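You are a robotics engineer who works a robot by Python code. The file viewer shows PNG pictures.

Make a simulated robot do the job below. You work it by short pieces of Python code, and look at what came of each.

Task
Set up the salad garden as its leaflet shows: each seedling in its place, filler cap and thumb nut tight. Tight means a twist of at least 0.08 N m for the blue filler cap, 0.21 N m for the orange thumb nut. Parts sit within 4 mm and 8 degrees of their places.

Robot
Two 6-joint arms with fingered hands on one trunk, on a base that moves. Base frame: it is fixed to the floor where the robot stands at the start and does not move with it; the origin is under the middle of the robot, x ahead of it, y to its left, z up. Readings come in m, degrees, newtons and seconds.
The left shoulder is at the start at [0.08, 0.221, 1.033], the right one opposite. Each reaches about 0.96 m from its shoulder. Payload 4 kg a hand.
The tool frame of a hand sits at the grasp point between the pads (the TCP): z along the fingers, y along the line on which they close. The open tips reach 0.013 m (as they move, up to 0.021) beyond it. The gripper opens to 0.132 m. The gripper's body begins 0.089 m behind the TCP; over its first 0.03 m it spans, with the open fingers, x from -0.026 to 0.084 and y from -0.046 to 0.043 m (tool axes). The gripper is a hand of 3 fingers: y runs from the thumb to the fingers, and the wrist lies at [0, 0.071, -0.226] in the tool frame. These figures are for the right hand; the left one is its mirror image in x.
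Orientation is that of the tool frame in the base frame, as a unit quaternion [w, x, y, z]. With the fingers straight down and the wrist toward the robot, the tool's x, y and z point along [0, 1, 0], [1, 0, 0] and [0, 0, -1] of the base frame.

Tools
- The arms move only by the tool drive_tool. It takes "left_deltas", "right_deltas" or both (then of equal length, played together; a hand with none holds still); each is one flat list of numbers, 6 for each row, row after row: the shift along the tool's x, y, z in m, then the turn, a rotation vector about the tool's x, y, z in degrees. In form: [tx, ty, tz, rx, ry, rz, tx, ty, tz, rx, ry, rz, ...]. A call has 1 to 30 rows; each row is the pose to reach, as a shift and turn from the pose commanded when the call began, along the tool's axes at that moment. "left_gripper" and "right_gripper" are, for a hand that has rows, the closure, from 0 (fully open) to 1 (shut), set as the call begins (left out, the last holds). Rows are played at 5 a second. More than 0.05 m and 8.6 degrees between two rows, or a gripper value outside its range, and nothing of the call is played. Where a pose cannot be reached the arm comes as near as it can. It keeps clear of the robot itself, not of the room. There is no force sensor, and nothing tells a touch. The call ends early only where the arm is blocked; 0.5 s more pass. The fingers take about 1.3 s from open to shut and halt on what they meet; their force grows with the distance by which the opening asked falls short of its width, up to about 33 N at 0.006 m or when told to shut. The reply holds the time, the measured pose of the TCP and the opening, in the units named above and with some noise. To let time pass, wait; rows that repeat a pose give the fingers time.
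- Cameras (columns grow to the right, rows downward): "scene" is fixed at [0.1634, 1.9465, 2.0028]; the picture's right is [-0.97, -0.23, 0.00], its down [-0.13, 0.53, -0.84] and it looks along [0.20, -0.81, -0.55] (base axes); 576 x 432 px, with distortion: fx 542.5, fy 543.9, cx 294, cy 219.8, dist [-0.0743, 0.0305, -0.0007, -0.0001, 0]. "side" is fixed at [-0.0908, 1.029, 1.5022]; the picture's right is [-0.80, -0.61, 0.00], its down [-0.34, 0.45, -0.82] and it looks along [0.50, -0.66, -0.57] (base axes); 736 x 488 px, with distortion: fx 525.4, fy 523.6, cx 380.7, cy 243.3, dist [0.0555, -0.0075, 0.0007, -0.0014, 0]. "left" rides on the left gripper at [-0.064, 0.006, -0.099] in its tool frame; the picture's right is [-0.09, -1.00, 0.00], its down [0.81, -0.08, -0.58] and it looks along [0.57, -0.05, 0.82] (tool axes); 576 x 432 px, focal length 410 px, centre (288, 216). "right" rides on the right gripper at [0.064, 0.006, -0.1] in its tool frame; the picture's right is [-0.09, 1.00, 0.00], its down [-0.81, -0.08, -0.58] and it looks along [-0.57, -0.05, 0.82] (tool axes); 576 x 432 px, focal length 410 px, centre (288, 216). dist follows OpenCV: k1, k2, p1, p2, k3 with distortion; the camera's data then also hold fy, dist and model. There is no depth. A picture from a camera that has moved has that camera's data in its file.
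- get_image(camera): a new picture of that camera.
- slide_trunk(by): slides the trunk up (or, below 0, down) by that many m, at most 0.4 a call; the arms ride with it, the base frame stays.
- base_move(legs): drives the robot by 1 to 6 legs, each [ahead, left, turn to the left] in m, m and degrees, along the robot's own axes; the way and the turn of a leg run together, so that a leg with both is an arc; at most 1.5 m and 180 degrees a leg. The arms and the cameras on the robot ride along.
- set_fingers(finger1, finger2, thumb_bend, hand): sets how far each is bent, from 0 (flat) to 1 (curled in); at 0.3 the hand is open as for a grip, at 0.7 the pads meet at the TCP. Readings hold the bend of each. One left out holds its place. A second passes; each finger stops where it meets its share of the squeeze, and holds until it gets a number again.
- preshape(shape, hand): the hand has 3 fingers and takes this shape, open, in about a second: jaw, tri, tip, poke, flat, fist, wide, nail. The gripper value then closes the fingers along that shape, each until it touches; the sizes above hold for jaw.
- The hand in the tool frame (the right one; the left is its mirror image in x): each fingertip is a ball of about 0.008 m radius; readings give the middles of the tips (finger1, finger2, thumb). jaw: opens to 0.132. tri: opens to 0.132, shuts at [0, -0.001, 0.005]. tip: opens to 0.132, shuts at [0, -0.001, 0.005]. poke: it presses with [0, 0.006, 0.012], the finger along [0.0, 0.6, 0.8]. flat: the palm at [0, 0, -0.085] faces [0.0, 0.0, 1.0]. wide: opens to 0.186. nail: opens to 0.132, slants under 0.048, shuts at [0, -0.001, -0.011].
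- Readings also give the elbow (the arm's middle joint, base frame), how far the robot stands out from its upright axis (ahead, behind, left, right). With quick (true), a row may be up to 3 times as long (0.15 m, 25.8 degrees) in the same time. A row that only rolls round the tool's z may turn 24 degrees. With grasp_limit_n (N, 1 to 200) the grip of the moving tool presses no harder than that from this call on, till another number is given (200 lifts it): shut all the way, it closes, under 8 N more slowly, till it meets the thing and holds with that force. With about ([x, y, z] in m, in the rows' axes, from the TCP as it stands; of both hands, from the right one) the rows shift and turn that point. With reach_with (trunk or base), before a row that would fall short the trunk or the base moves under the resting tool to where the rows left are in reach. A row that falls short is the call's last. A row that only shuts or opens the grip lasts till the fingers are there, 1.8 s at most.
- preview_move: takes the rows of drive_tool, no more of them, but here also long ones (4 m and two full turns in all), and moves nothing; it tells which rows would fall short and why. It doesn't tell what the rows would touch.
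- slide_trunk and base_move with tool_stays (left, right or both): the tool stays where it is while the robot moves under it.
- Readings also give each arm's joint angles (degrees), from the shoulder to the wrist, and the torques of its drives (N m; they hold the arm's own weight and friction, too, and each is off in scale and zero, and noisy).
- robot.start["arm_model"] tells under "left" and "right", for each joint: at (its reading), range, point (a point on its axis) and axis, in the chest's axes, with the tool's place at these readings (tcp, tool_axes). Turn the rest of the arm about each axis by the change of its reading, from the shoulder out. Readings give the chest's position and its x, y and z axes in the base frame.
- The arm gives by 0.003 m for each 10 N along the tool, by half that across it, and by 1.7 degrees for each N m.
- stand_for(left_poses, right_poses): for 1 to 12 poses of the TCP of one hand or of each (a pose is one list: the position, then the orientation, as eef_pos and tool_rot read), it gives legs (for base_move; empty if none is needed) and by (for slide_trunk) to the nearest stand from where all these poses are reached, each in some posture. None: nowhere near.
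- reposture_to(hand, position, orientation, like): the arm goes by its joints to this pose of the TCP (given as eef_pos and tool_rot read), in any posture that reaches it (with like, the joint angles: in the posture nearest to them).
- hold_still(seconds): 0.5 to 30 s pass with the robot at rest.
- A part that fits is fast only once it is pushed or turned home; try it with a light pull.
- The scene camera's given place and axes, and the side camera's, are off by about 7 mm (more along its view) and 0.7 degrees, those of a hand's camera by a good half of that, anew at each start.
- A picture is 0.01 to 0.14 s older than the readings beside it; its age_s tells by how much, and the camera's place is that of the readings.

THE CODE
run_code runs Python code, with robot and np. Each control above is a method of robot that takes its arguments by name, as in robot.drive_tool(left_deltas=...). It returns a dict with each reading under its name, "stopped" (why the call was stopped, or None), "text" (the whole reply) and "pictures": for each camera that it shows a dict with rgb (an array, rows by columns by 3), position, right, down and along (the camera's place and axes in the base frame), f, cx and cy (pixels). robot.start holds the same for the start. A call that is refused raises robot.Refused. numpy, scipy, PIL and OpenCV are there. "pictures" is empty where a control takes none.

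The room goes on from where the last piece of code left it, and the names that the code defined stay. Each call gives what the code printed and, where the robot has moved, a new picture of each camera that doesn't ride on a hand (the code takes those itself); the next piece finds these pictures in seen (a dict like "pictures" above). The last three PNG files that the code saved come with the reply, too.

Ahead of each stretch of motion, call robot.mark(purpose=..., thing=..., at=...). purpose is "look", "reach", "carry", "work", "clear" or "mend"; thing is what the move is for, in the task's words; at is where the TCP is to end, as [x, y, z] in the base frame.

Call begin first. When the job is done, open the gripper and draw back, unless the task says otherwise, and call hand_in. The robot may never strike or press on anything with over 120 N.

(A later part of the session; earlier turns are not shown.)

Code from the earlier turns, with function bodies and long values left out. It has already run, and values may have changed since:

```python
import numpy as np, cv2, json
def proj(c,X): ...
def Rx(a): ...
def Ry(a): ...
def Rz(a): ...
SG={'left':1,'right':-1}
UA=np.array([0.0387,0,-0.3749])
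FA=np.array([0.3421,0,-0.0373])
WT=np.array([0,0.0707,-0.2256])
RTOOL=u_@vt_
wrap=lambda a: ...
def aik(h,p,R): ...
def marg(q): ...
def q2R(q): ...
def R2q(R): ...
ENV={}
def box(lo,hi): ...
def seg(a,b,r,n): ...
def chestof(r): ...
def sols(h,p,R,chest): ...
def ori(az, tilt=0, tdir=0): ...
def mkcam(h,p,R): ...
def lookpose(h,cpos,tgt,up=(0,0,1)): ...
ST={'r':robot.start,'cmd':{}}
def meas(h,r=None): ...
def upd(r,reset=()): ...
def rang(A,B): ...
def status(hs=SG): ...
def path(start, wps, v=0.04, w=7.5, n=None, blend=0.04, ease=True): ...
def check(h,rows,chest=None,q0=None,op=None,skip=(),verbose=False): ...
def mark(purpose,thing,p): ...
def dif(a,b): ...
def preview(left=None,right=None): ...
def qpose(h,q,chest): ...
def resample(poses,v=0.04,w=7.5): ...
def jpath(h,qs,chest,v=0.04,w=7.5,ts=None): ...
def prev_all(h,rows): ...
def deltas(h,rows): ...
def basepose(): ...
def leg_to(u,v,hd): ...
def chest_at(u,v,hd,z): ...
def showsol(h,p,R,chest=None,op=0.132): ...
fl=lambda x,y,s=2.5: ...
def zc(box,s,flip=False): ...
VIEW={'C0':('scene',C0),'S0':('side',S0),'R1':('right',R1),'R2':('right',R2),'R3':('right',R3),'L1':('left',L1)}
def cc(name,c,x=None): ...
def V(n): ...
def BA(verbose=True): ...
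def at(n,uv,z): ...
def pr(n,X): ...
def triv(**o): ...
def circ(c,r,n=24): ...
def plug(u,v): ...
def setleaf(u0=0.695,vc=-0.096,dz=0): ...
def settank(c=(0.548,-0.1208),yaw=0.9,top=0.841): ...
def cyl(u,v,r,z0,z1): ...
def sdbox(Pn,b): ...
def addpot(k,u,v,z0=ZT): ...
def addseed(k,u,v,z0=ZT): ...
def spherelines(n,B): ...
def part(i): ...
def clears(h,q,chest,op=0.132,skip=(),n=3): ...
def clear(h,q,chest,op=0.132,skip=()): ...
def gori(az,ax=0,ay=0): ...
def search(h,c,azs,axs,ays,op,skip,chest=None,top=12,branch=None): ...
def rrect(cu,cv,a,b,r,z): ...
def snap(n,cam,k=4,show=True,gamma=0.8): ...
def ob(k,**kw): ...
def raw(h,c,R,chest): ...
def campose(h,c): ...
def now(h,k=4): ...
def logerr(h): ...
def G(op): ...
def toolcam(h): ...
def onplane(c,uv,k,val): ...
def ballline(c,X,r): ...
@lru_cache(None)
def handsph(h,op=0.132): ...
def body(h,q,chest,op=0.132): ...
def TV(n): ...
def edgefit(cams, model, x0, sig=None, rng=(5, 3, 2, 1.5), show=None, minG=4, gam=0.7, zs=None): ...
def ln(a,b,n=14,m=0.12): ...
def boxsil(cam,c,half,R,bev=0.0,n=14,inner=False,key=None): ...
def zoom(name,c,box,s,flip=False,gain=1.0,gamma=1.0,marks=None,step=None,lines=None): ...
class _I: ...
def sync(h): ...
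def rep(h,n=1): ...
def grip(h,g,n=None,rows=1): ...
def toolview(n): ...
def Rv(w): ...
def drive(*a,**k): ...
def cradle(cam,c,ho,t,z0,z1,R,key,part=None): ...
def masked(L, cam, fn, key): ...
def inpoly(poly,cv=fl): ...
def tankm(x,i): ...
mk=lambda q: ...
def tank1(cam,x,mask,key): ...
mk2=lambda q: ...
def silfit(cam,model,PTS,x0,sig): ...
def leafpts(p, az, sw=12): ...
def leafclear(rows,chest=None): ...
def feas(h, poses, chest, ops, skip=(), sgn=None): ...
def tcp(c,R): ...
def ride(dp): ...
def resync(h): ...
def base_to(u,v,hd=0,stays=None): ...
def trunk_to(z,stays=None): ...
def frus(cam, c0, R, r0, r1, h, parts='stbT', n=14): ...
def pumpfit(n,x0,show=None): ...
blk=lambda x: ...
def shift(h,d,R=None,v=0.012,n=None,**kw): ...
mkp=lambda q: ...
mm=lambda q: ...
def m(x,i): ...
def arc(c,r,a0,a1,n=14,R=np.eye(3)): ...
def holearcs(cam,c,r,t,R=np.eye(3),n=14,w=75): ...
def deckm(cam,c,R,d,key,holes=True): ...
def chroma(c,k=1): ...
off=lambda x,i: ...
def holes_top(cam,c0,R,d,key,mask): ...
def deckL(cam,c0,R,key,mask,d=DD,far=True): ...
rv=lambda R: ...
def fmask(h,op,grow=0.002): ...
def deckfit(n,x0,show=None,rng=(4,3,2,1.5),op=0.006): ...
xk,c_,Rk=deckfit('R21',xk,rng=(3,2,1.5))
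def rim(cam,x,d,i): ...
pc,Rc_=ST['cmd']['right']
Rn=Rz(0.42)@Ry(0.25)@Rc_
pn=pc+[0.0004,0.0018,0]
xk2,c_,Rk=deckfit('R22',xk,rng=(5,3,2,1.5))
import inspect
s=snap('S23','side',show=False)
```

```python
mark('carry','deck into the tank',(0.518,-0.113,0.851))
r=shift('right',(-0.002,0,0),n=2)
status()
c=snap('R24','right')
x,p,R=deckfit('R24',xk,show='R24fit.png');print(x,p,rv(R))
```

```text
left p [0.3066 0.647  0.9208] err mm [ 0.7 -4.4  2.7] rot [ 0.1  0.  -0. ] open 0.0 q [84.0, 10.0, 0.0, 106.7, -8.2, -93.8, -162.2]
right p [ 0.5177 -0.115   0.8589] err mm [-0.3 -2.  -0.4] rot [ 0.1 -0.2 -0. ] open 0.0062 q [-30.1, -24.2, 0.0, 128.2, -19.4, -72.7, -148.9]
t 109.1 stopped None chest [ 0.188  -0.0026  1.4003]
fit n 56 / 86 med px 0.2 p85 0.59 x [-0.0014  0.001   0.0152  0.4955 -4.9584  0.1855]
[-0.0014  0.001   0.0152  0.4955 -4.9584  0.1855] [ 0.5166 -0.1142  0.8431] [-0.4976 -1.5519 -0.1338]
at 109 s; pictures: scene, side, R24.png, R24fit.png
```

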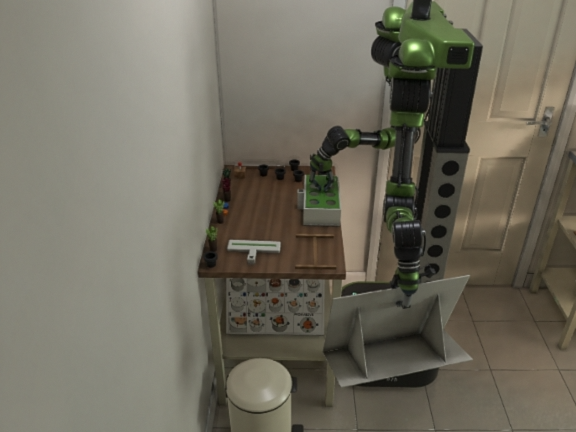

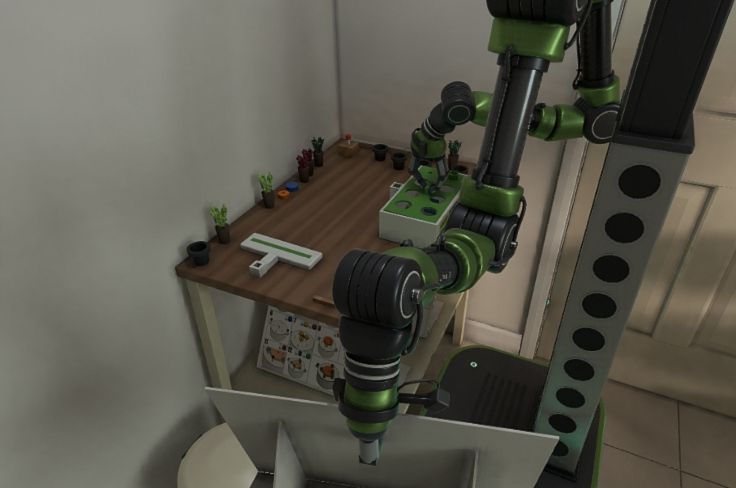

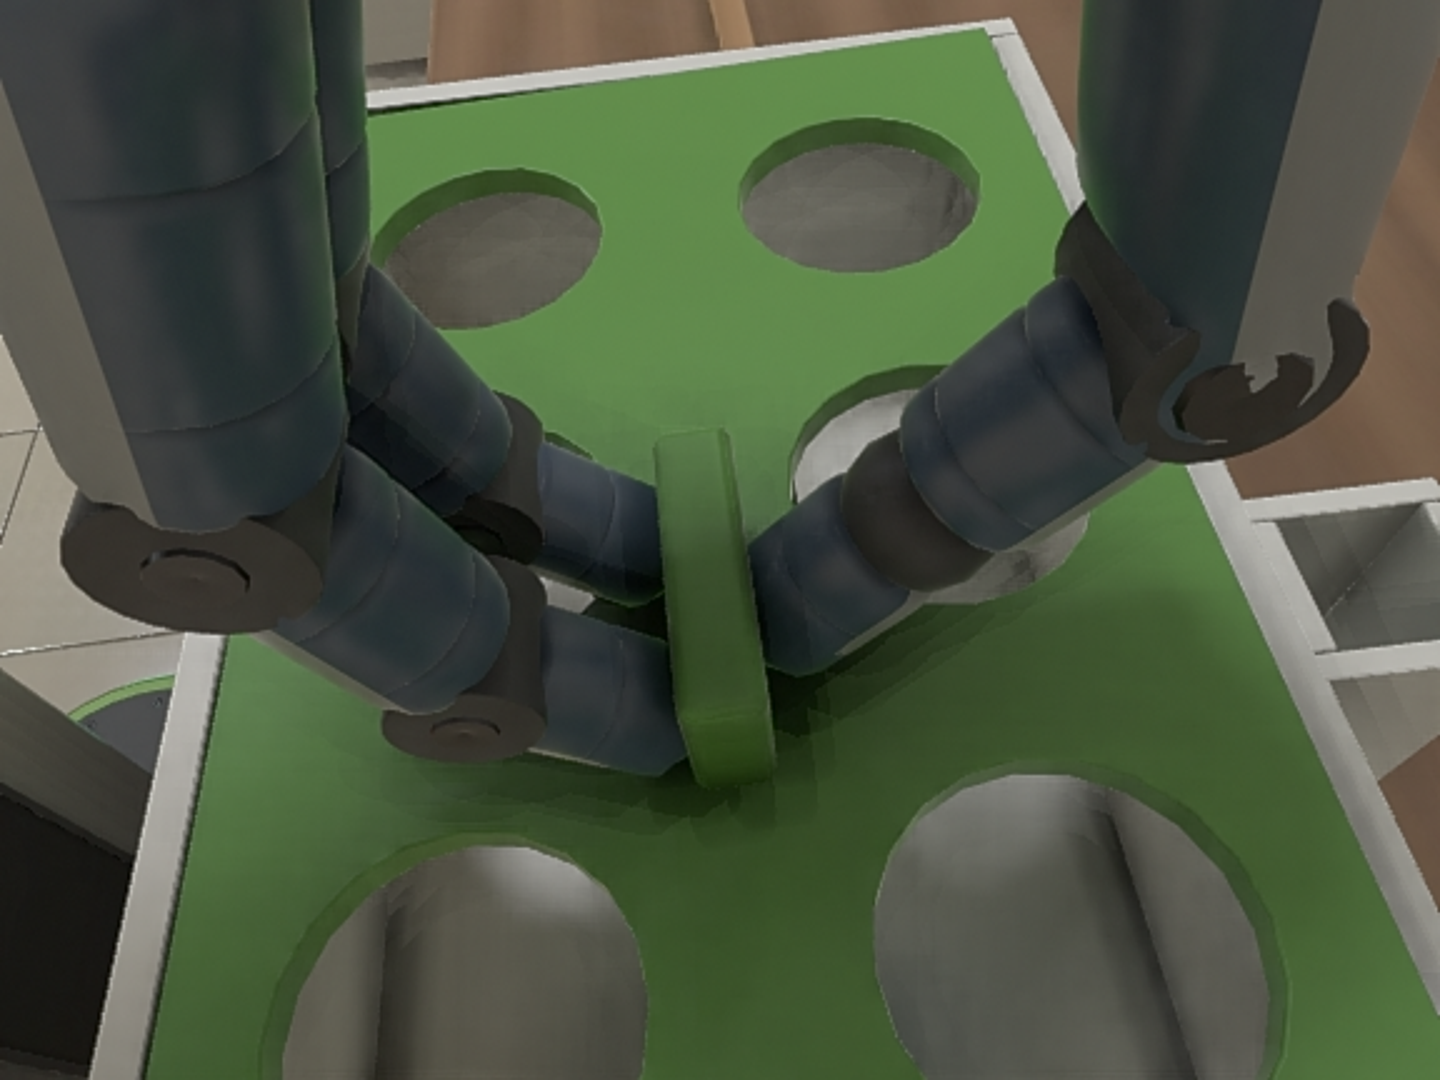

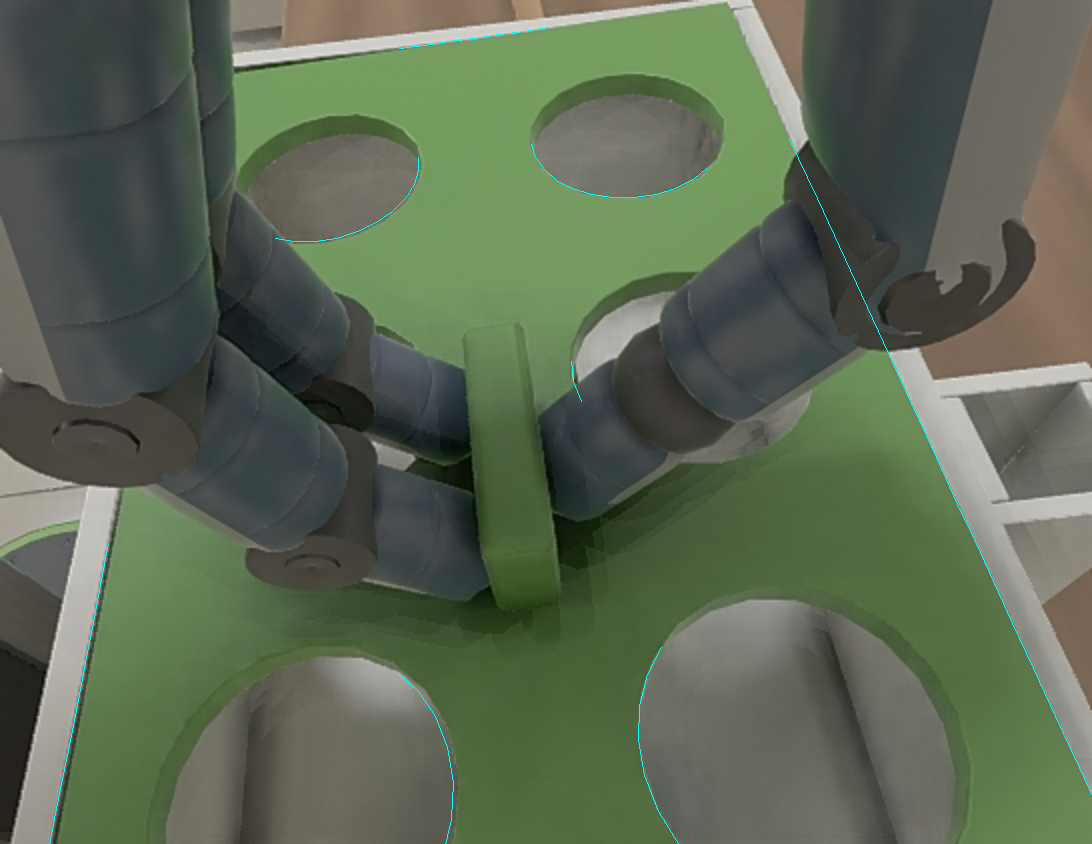

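```python
p,R0=ST['cmd']['right']
r=shift('right',(0.0006,0,-0.006),R=Ry(1.4)@Rx(0.3)@R0,n=3)
status()
c=snap('R25','right')
x,p,R=deckfit('R25',x,show='R25fit.png');print(x,p,rv(R))
```

```text
left p [0.3065 0.647  0.9209] err mm [ 0.6 -4.3  2.8] rot [ 0.1  0.  -0. ] open 0.0 q [84.0, 10.0, 0.0, 106.7, -8.2, -93.8, -162.2]
right p [ 0.5203 -0.1143  0.8532] err mm [ 1.8 -1.3 -0.1] rot [-0.  -0.2 -0.1] open 0.0062 q [-28.9, -23.3, 0.0, 127.0, -17.7, -73.1, -150.1]
t 109.9 stopped None chest [ 0.1878 -0.0025  1.4004]
fit n 59 / 85 med px 0.21 p85 0.49 x [-0.0017  0.0009  0.0158  0.7095 -5.3797  0.3193]
[-0.0017  0.0009  0.0158  0.7095 -5.3797  0.3193] [ 0.5168 -0.112   0.8391] [ 0.1249 -0.5203  0.0044]
at 110 s; pictures: scene, side, R25.png, R25fit.png
```

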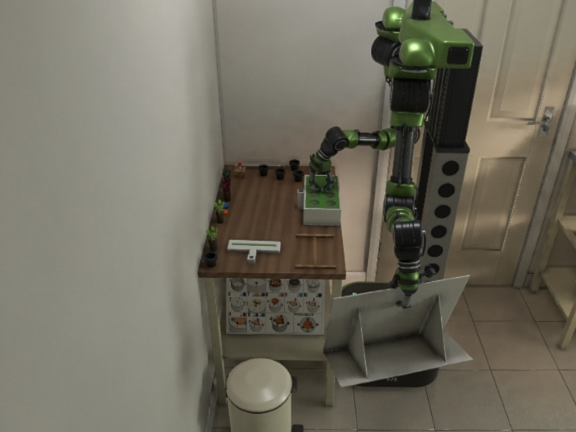

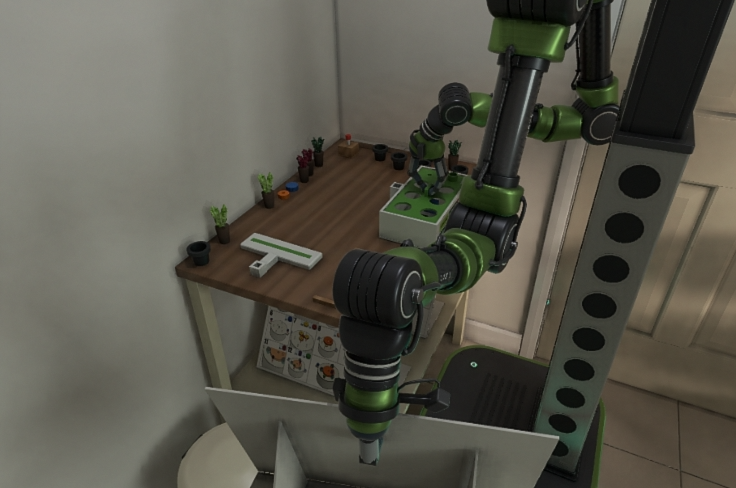

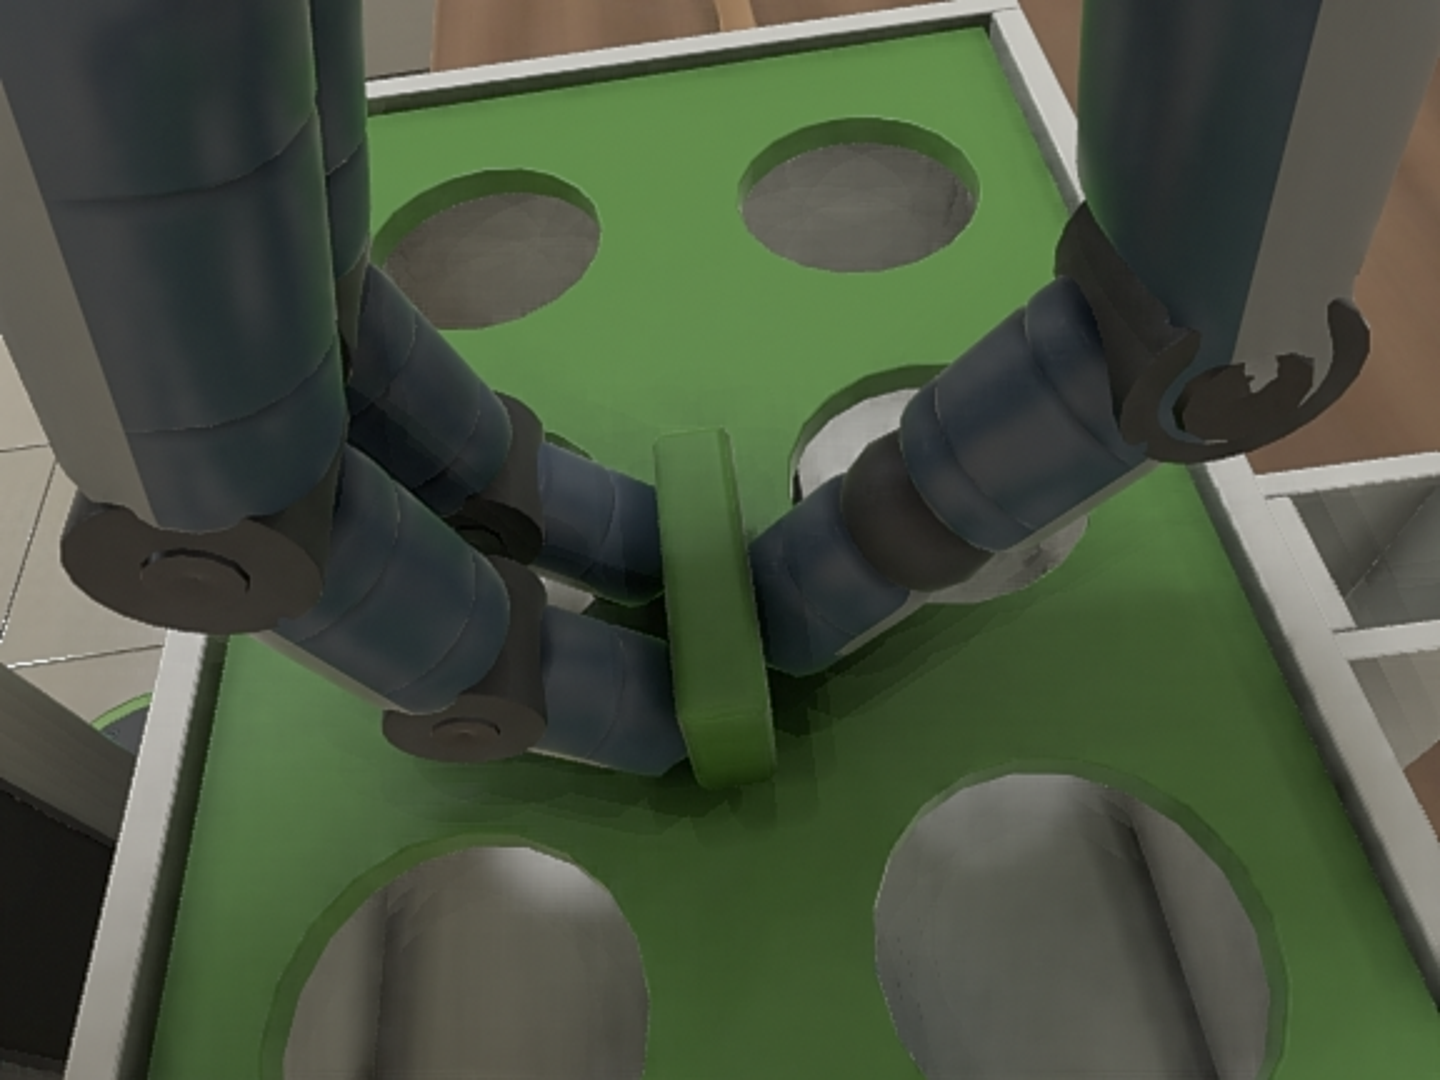

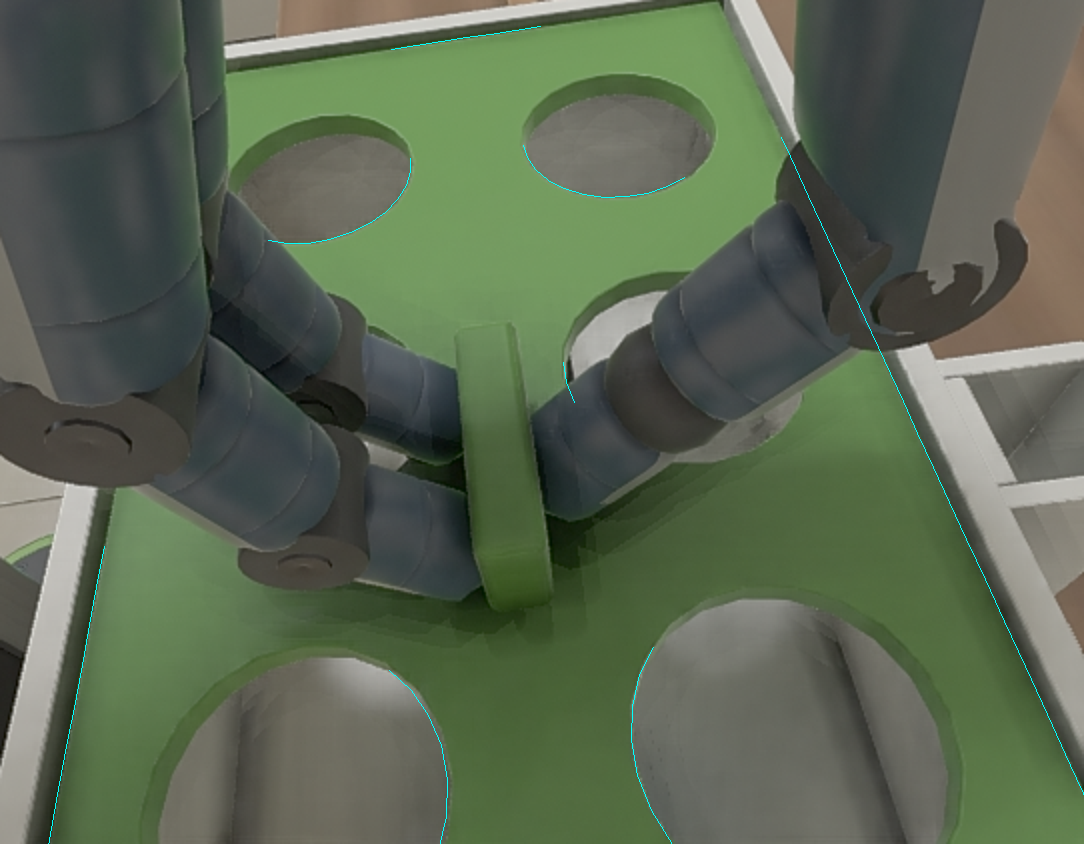

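```python
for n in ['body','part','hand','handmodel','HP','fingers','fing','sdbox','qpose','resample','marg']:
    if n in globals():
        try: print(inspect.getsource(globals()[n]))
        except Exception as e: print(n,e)
print(list(VIEW.keys()))
print(WT,RTOOL,UA,FA)
for k in ['cap','nut','back','red1','red1_lv','holder','gauge']:print(k,ENV[k])
# which views see the cap
for n,(cam,c) in VIEW.items():
    try:
        tv=TV(n);uv=proj(tv,np.array([0.9335,-0.102,0.775]));d=np.linalg.norm(tv['position']-np.array([0.9335,-0.102,0.775]))
        print(n,np.round(uv),round(d,3))
    except Exception as e: print(n,'ERR',e);break
```

```text
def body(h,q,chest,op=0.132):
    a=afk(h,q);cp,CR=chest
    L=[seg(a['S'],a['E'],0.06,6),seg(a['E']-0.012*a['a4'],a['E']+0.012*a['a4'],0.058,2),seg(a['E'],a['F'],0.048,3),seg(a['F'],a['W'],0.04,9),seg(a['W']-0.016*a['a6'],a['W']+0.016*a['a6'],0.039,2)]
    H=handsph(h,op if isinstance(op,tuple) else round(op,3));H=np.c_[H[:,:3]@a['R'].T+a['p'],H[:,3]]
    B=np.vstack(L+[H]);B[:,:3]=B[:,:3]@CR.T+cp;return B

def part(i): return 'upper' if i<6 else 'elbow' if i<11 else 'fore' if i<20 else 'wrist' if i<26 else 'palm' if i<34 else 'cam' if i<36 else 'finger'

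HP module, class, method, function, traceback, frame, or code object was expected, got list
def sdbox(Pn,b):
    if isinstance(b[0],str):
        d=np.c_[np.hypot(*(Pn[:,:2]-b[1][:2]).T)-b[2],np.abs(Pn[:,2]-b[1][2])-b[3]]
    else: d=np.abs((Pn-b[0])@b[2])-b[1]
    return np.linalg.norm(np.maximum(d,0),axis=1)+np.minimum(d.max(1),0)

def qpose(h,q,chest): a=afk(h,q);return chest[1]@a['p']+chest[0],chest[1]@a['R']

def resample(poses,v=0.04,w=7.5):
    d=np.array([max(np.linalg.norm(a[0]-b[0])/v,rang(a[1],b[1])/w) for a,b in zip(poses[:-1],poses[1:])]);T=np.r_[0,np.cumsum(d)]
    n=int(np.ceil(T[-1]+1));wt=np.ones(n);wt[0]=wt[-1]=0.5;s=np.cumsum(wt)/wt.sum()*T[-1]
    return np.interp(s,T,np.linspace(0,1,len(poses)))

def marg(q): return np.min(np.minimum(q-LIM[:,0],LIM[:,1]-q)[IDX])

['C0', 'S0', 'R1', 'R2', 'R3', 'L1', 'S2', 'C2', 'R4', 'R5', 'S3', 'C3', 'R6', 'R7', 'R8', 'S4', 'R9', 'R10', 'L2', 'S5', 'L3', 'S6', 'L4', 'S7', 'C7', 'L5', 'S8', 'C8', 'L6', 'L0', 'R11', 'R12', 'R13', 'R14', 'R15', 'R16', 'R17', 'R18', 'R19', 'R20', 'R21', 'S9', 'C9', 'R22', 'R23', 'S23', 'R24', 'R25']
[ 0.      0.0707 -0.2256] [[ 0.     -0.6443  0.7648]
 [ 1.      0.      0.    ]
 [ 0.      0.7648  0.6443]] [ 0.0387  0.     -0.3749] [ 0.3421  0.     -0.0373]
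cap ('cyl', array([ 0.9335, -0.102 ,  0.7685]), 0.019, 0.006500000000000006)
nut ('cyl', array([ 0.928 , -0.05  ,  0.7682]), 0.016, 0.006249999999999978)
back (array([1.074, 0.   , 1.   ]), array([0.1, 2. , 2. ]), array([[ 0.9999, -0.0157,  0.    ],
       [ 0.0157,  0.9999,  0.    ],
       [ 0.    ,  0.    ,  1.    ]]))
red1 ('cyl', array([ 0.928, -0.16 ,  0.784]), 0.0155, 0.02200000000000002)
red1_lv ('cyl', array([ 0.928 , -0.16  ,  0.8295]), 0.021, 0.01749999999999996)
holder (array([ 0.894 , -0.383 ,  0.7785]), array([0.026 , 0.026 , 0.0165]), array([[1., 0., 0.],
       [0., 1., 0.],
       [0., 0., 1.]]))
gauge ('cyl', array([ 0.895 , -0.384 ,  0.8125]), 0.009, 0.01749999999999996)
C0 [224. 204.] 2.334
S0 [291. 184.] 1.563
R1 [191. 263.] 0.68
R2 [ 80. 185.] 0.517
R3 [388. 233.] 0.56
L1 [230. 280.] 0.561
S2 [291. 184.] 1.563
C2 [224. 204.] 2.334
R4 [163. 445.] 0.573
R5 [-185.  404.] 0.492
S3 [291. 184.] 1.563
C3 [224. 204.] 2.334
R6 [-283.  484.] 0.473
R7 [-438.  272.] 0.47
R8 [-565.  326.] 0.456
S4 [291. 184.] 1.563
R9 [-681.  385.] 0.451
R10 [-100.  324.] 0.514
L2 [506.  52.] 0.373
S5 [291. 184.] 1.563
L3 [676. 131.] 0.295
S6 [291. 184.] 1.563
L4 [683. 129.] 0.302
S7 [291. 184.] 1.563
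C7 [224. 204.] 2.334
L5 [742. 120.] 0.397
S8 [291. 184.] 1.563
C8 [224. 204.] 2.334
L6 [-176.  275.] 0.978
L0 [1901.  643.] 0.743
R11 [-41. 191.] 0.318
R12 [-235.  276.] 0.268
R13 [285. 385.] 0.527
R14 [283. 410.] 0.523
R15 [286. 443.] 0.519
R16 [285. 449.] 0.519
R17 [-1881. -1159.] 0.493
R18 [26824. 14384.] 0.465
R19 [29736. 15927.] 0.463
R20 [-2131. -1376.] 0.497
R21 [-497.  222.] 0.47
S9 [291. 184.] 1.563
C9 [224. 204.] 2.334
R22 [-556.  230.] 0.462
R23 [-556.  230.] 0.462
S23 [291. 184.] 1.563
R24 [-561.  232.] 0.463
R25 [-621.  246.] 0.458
at 110 s; pictures: none, as the robot has not moved
```

```python
def crop(n,P,half=30,s=10,gamma=0.7,name=None):
    tv=TV(n);uv=proj(tv,np.array(P));cam=VIEW[n][0]
    b=(int(uv[0]-half),int(uv[1]-half),int(uv[0]+half),int(uv[1]+half))
    zoom(name or n+'c.png',VIEW[n][1],b,s,flip=cam in SG,gamma=gamma)
crop('L2',(0.93,-0.08,0.772),half=55,s=9)
crop('R13',(0.93,-0.08,0.772),half=42,s=11)
crop('R3',(0.93,-0.08,0.772),half=42,s=11)
```

```text
@lru_cache(None)
at 110 s; pictures: L2c.png, R13c.png, R3c.png
```

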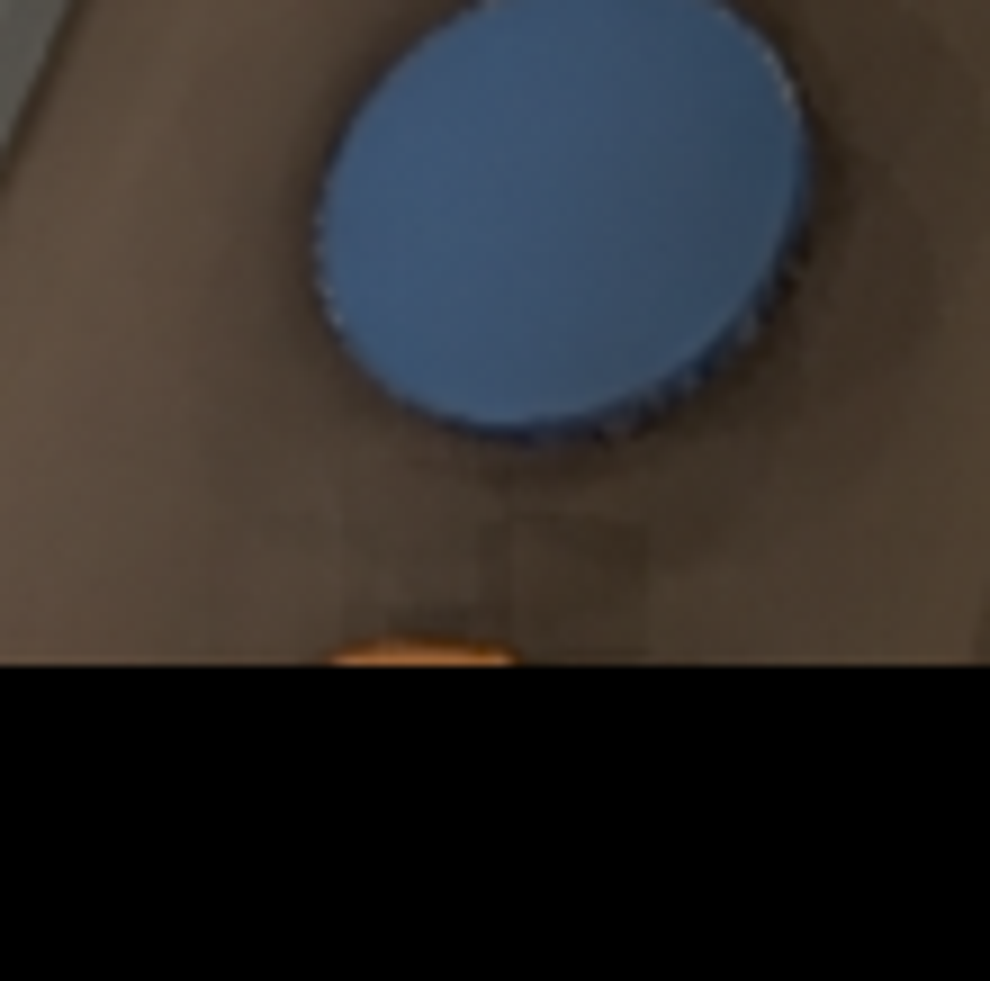

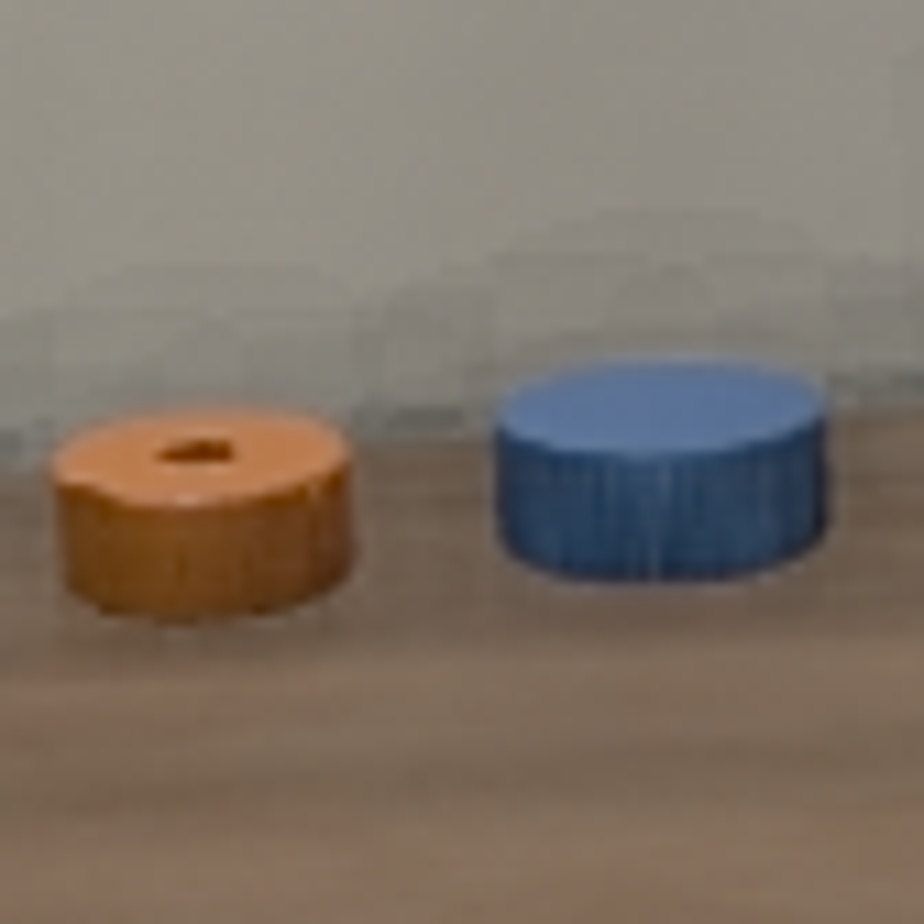

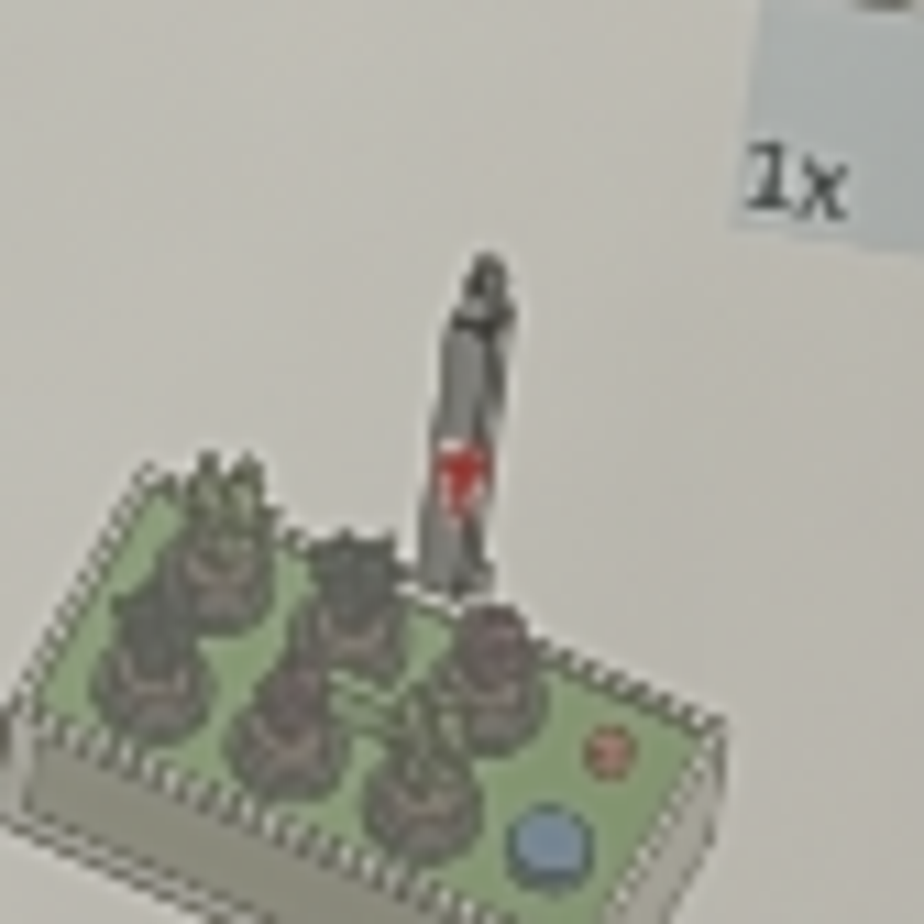

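```python
TC=np.array([0.5175,-0.1133]);TY=-0.3
def deckpt(du,dv,z=0.837): return np.r_[TC+(Rz(TY)@[du,dv,0])[:2],z]
def setdeck():
    settank(TC,TY,0.842)
    ENV['deck']=(deckpt(0,0,0.835),np.array([0.068,0.1335,0.002]),Rz(TY))
    ENV['handle']=(deckpt(0,0,0.847),np.array([0.005,0.0195,0.01]),Rz(TY))
    n=deckpt(-0.0305,-0.1028);ENV['neck']=cyl(n[0],n[1],0.0135,0.837,0.852)
setdeck()
for z in (1.40,1.37,1.33):
    print('trunk',z)
    o=search('right',(0.9335,-0.102,0.7715),range(-60,200,10),(-4,0,4),(-12,-8,-4,0,4,8,12),0.05,('cap','table'),chest=chest_at(0.186,-0.002,0.6,z),top=8)
```

```text
trunk 1.4
([(0.0, 'nut', 'finger'), (-0.0, 'red1_lv', 'finger'), (0.002, 'back', 'finger')], 140, 4, -12, [-13, 41, 0, 30, -44, -43, -95])
([(-0.001, 'back', 'finger'), (0.001, 'nut', 'finger'), (0.001, 'red1_lv', 'finger')], 140, 0, -12, [-12, 44, 0, 25, -39, -41, -99])
([(-0.005, 'back', 'finger'), (0.006, 'nut', 'finger'), (0.006, 'red1_lv', 'finger')], 150, 4, -12, [-12, 38, 0, 34, -36, -37, -110])
([(-0.007, 'back', 'finger'), (0.006, 'nut', 'finger'), (0.011, 'red1_lv', 'finger')], 150, 4, -8, [-13, 42, 0, 27, -41, -38, -108])
([(-0.006, 'red1_lv', 'finger'), (-0.004, 'nut', 'finger'), (0.008, 'back', 'finger')], 130, 4, -12, [-15, 46, 0, 19, -51, -47, -79])
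([(-0.008, 'back', 'finger'), (0.006, 'nut', 'finger'), (0.007, 'red1_lv', 'finger')], 150, 0, -12, [-10, 42, 0, 28, -31, -36, -115])
([(-0.01, 'back', 'finger'), (0.01, 'red1_lv', 'palm'), (0.012, 'nut', 'finger')], 160, 4, -12, [-10, 38, 0, 36, -25, -32, -128])
([(-0.011, 'back', 'finger'), (0.012, 'nut', 'finger'), (0.012, 'red1_lv', 'cam')], 160, 4, -8, [-11, 40, 0, 31, -31, -33, -125])
trunk 1.37
([(0.0, 'nut', 'finger'), (-0.0, 'red1_lv', 'finger'), (0.002, 'back', 'finger')], 140, 4, -12, [-13, 37, 0, 43, -39, -49, -103])
([(-0.001, 'back', 'finger'), (0.001, 'nut', 'finger'), (0.001, 'red1_lv', 'finger')], 140, 0, -12, [-12, 39, 0, 40, -33, -49, -108])
([(-0.001, 'back', 'finger'), (0.0, 'nut', 'finger'), (0.005, 'red1_lv', 'finger')], 140, 4, -8, [-14, 40, 0, 36, -41, -51, -103])
([(-0.003, 'nut', 'finger'), (-0.0, 'red1_lv', 'finger'), (0.001, 'back', 'finger')], 130, -4, -8, [-12, 50, 0, 19, -37, -51, -95])
([(-0.003, 'back', 'finger'), (0.0, 'nut', 'finger'), (0.011, 'red1_lv', 'finger')], 140, 4, -4, [-15, 45, 0, 27, -45, -51, -100])
([(-0.004, 'back', 'finger'), (0.001, 'nut', 'finger'), (0.006, 'red1_lv', 'finger')], 140, 0, -8, [-13, 43, 0, 33, -36, -50, -106])
([(-0.005, 'back', 'finger'), (0.006, 'nut', 'finger'), (0.006, 'red1_lv', 'finger')], 150, 4, -12, [-12, 35, 0, 45, -31, -44, -117])
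([(-0.004, 'nut', 'finger'), (-0.001, 'red1_lv', 'finger'), (0.004, 'back', 'finger')], 130, 0, -8, [-14, 47, 0, 26, -41, -54, -93])
trunk 1.33
([(0.0, 'nut', 'finger'), (-0.0, 'red1_lv', 'finger'), (0.002, 'back', 'finger')], 140, 4, -12, [-13, 34, 0, 53, -35, -56, -110])
([(-0.001, 'back', 'finger'), (0.001, 'nut', 'finger'), (0.001, 'red1_lv', 'finger')], 140, 0, -12, [-12, 36, 0, 51, -30, -56, -113])
([(-0.001, 'back', 'finger'), (0.0, 'nut', 'finger'), (0.005, 'red1_lv', 'finger')], 140, 4, -8, [-14, 37, 0, 49, -37, -58, -110])
([(-0.003, 'nut', 'finger'), (-0.0, 'red1_lv', 'finger'), (0.001, 'back', 'finger')], 130, -4, -8, [-12, 43, 0, 40, -32, -62, -104])
([(-0.003, 'back', 'finger'), (0.0, 'nut', 'finger'), (0.011, 'red1_lv', 'finger')], 140, 4, -4, [-15, 41, 0, 43, -39, -59, -110])
([(-0.004, 'nut', 'finger'), (0.001, 'back', 'finger'), (0.004, 'red1_lv', 'finger')], 130, 0, -4, [-14, 46, 0, 34, -39, -63, -101])
([(-0.004, 'back', 'finger'), (0.001, 'nut', 'finger'), (0.006, 'red1_lv', 'finger')], 140, 0, -8, [-13, 39, 0, 46, -32, -58, -113])
([(-0.005, 'back', 'finger'), (0.006, 'nut', 'finger'), (0.006, 'red1_lv', 'finger')], 150, 4, -12, [-12, 33, 0, 56, -27, -51, -123])
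at 110 s; pictures: none, as the robot has not moved
```

```python
ch=chestof(ST['r'])
CAP=np.array([0.9335,-0.102])
def dragpose(c,r,az,op,zc,gap=0.003):
    R=gori(az);t=op/2+0.009;d=-R[:,1]
    th=np.r_[c,zc]+d*(r+0.0082+gap)
    return th-R@[0,-t,0.0047],R
for az in (160,165,170,175,180):
    for op in (0.105,0.115,0.125):
        p,R=dragpose(CAP,0.019,az,op,0.7725)
        for q in sols('right',p,R,ch):
            if q[5]<0: print(az,op,p,q.round(0),round(marg(q)),clears('right',q,ch,op,('table',),3))
NK=deckpt(-0.0305,-0.1028,0.852)
for z in (1.40,1.45,1.5,1.53,1.56,1.585):
    c_=chest_at(0.186,-0.002,0.6,z);o=[]
    for az in range(180,-181,-15):
        s=[q for q in aik('right',c_[1].T@(NK+[0,0,0.004]-c_[0]),c_[1].T@gori(az))[:2] if q[5]<0]
        o.append(int(marg(s[0])) if s else None)
    print(z,o)
```

```text
160 0.105 [ 0.9041 -0.0913  0.7772] [ -15.   42.    0.   30.  -34.  -42. -125.] 28 [(0.003, 'back', 'finger'), (0.003, 'cap', 'finger'), (0.024, 'red1_lv', 'finger')]
160 0.115 [ 0.8994 -0.0896  0.7772] [ -15.   40.    0.   33.  -33.  -44. -126.] 31 [(0.003, 'cap', 'finger'), (0.005, 'back', 'finger'), (0.024, 'red1_lv', 'finger')]
160 0.125 [ 0.8947 -0.0879  0.7772] [ -15.   39.    0.   36.  -32.  -45. -127.] 34 [(0.003, 'cap', 'finger'), (0.006, 'back', 'finger'), (0.024, 'red1_lv', 'finger')]
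165 0.105 [ 0.9033 -0.0939  0.7772] [ -14.   40.    0.   33.  -29.  -41. -134.] 31 [(0.003, 'back', 'finger'), (0.003, 'cap', 'finger'), (0.025, 'red1_lv', 'finger')]
165 0.115 [ 0.8984 -0.0926  0.7772] [ -14.   38.    0.   36.  -29.  -42. -134.] 34 [(0.003, 'cap', 'finger'), (0.005, 'back', 'finger'), (0.025, 'red1_lv', 'finger')]
165 0.125 [ 0.8936 -0.0913  0.7772] [ -15.   37.    0.   39.  -28.  -43. -135.] 37 [(0.003, 'cap', 'finger'), (0.005, 'back', 'finger'), (0.025, 'red1_lv', 'finger')]
170 0.105 [ 0.9027 -0.0966  0.7772] [ -13.   38.    0.   36.  -24.  -39. -142.] 30 [(0.002, 'back', 'finger'), (0.003, 'cap', 'finger'), (0.024, 'red1_lv', 'cam')]
170 0.115 [ 0.8978 -0.0957  0.7772] [ -14.   37.    0.   39.  -24.  -41. -143.] 29 [(0.003, 'cap', 'finger'), (0.004, 'back', 'finger'), (0.026, 'red1_lv', 'finger')]
170 0.125 [ 0.8928 -0.0948  0.7772] [ -14.   35.    0.   41.  -23.  -42. -143.] 29 [(0.003, 'cap', 'finger'), (0.004, 'back', 'finger'), (0.026, 'red1_lv', 'finger')]
175 0.105 [ 0.9023 -0.0993  0.7772] [ -13.   37.    0.   38.  -19.  -38. -151.] 21 [(0.002, 'back', 'finger'), (0.003, 'cap', 'finger'), (0.022, 'red1_lv', 'cam')]
175 0.115 [ 0.8973 -0.0988  0.7772] [ -13.   36.    0.   41.  -18.  -39. -151.] 21 [(0.003, 'cap', 'finger'), (0.004, 'back', 'finger'), (0.024, 'red1_lv', 'cam')]
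175 0.125 [ 0.8924 -0.0984  0.7772] [ -13.   34.    0.   43.  -18.  -40. -152.] 20 [(0.003, 'cap', 'finger'), (0.004, 'back', 'finger'), (0.026, 'red1_lv', 'finger')]
180 0.105 [ 0.9022 -0.102   0.7772] [ -12.   37.    0.   39.  -13.  -37. -160.] 12 [(0.001, 'back', 'finger'), (0.003, 'cap', 'finger'), (0.02, 'red1_lv', 'cam')]
180 0.115 [ 0.8972 -0.102   0.7772] [ -12.   35.    0.   42.  -13.  -38. -161.] 11 [(0.003, 'back', 'finger'), (0.003, 'cap', 'finger'), (0.022, 'red1_lv', 'cam')]
180 0.125 [ 0.8922 -0.102   0.7772] [ -12.   34.    0.   44.  -13.  -39. -161.] 11 [(0.003, 'cap', 'finger'), (0.004, 'back', 'finger'), (0.024, 'red1_lv', 'cam')]
1.4 [-5, 13, 13, 15, 16, 12, 2, -6, -14, -20, -26, -29, -30, -29, -25, -19, -12, -4, 4, 14, 16, 14, 13, 13, -5]
1.45 [-5, 21, 22, 23, 25, 18, 9, 0, -7, -13, -18, -21, -22, -20, -17, -12, -5, 1, 10, 20, 24, 23, 22, 17, -5]
1.5 [-4, 26, 31, 32, 34, 24, 15, 7, 0, -5, -10, -12, -13, -12, -9, -5, 1, 8, 17, 26, 33, 32, 31, 20, -4]
1.53 [-4, 28, 34, 36, 38, 28, 19, 11, 4, -1, -5, -8, -8, -7, -4, 0, 5, 12, 20, 30, 38, 35, 33, 23, -4]
1.56 [-4, 31, 35, 37, 40, 32, 23, 15, 8, 3, 0, -3, -3, -2, 0, 3, 9, 16, 24, 34, 39, 37, 35, 25, -4]
1.585 [-3, 34, 37, 39, 41, 35, 26, 18, 12, 7, 3, 1, 0, 1, 3, 7, 13, 19, 27, 37, 41, 38, 36, 28, -3]
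at 110 s; pictures: none, as the robot has not moved
```

```python
r=shift('right',(-0.0008,0,-0.002),n=1)
c=snap('R26','right',show=False)
x,p,R=deckfit('R26',x);print(x,p,rv(R));status()
mark('clear','deck',(0.52,-0.113,0.90))
p0,R0=ST['cmd']['right']
rows=[(p0+[0,0,0.0015],R0),(p0+[0,0,0.012],R0),(p0+[0.002,0,0.035],R0),(p0+[0.006,0,0.05],R0)]
r=drive(right=rows,rg=G(0.04));status()
c=snap('R27','right')
```

```text
fit n 60 / 84 med px 0.25 p85 0.61 x [-0.0019  0.0007  0.0157  0.7324 -4.726   0.3831]
[-0.0019  0.0007  0.0157  0.7324 -4.726   0.3831] [ 0.5172 -0.1136  0.8371] [0.0537 0.2326 0.1307]
left p [0.3063 0.6471 0.9209] err mm [ 0.4 -4.3  2.8] rot [ 0.1 -0.1  0. ] open 0.0 q [84.0, 10.0, 0.0, 106.7, -8.2, -93.7, -162.2]
right p [ 0.52   -0.1145  0.8533] err mm [ 2.3 -1.5  2. ] rot [ 0.  -0.1 -0. ] open 0.0062 q [-28.9, -23.3, 0.0, 126.8, -17.7, -73.0, -150.0]
t 110.3 stopped None chest [ 0.1875 -0.0026  1.4005]
left p [0.3066 0.647  0.921 ] err mm [ 0.7 -4.4  2.9] rot [ 0.1  0.  -0. ] open 0.0 q [84.0, 10.0, 0.0, 106.8, -8.2, -93.8, -162.2]
right p [ 0.5228 -0.1143  0.9023] err mm [-1.  -1.3  1. ] rot [ 0.  -0.1 -0. ] open 0.0407 q [-28.3, -21.0, 0.0, 133.6, -16.8, -81.6, -153.4]
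t 111.7 stopped None chest [ 0.1878 -0.0023  1.4004]
at 112 s; pictures: scene, side, R27.png
```

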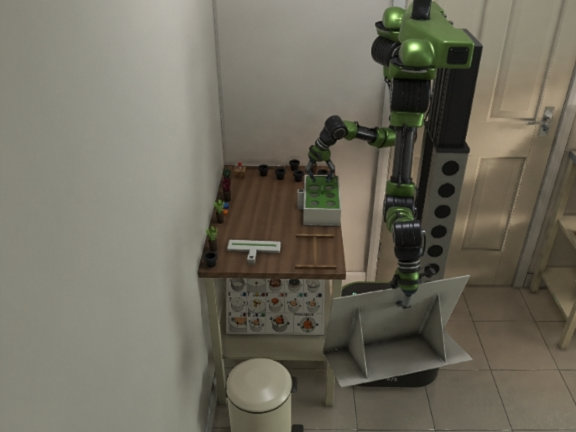

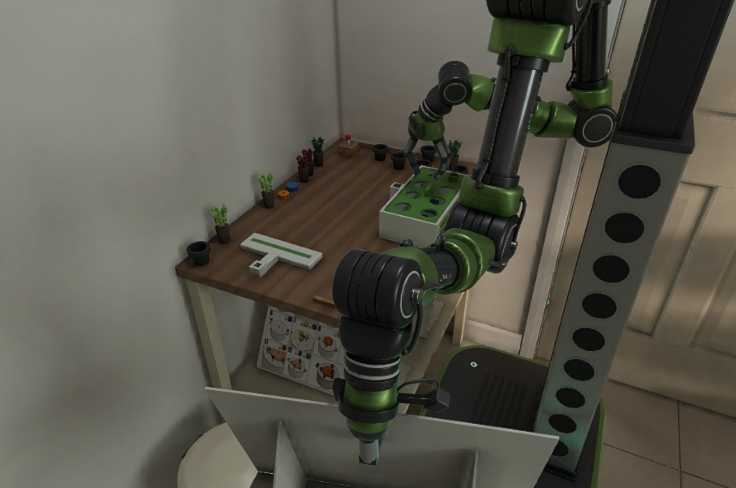

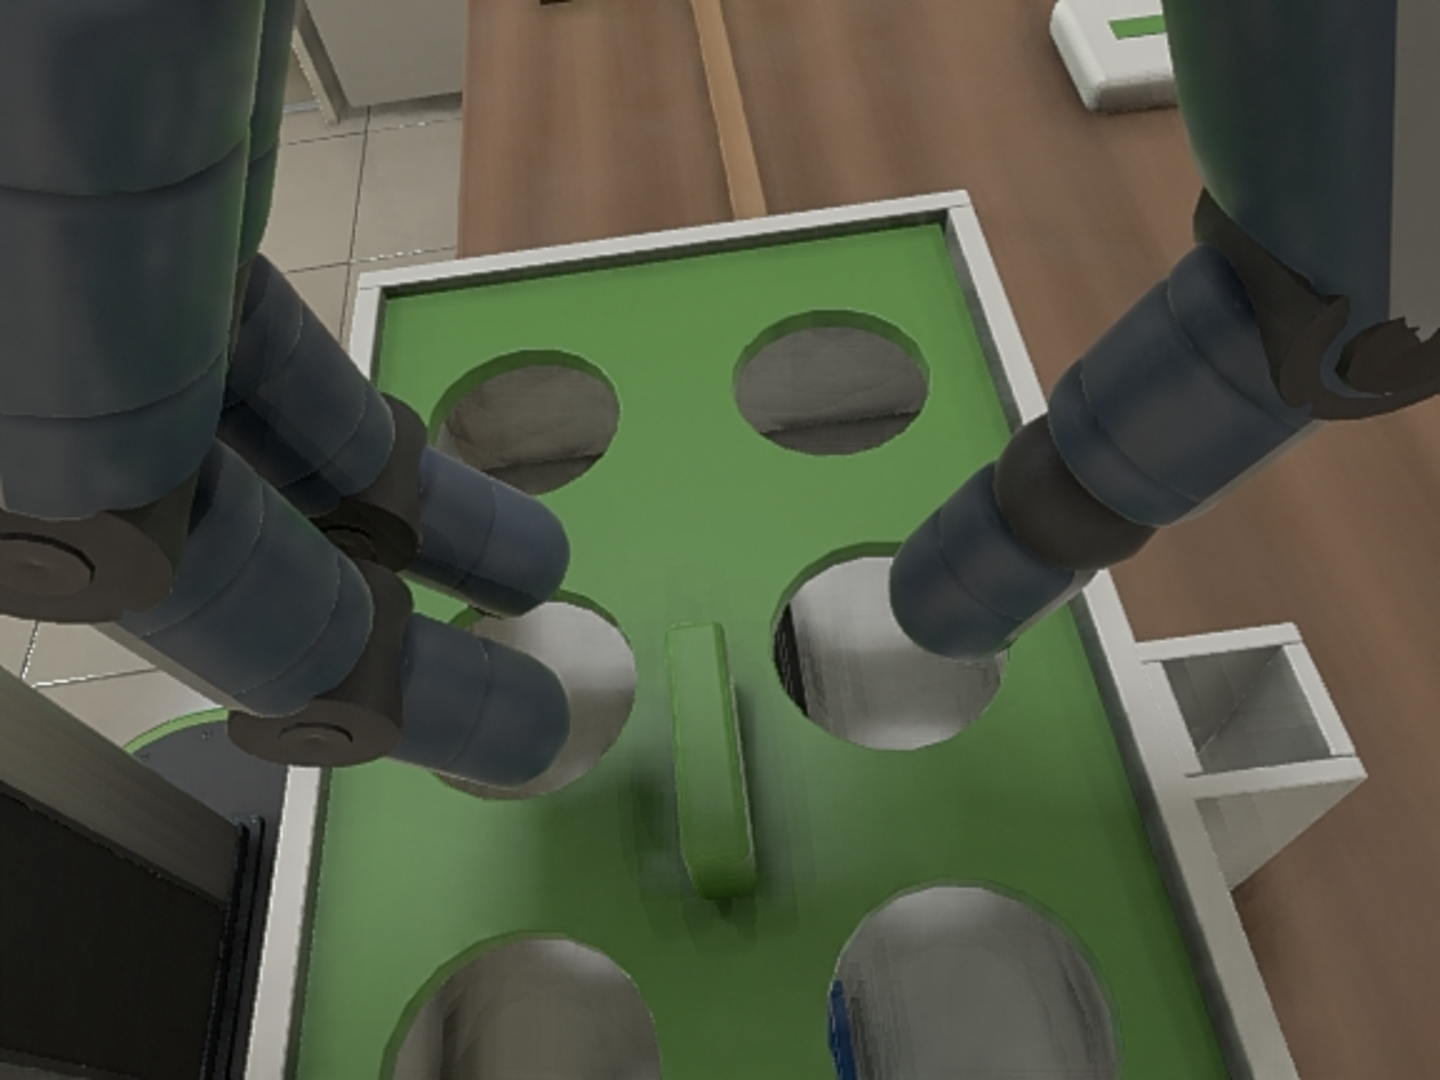

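```python
pg,Rg=dragpose(CAP,0.019,168,0.118,0.7725)
Rg=gori(168,0,0)
ph=pg+[-0.008,0,0.045]
rows=path(ST['cmd']['right'],[((0.72,-0.105,0.90),gori(172,2,0)),(ph,Rg)],v=0.045)
q=check('right',rows,op=0.118);print(preview(None,rows))
```

```text
right rows 10 clear (0.012, 'back', 'finger', 9) joint margin 16.1 max step 14.0 end q [ -14.   32.    0.   55.  -21.  -52. -145.]
[]
at 112 s; pictures: scene, side
```

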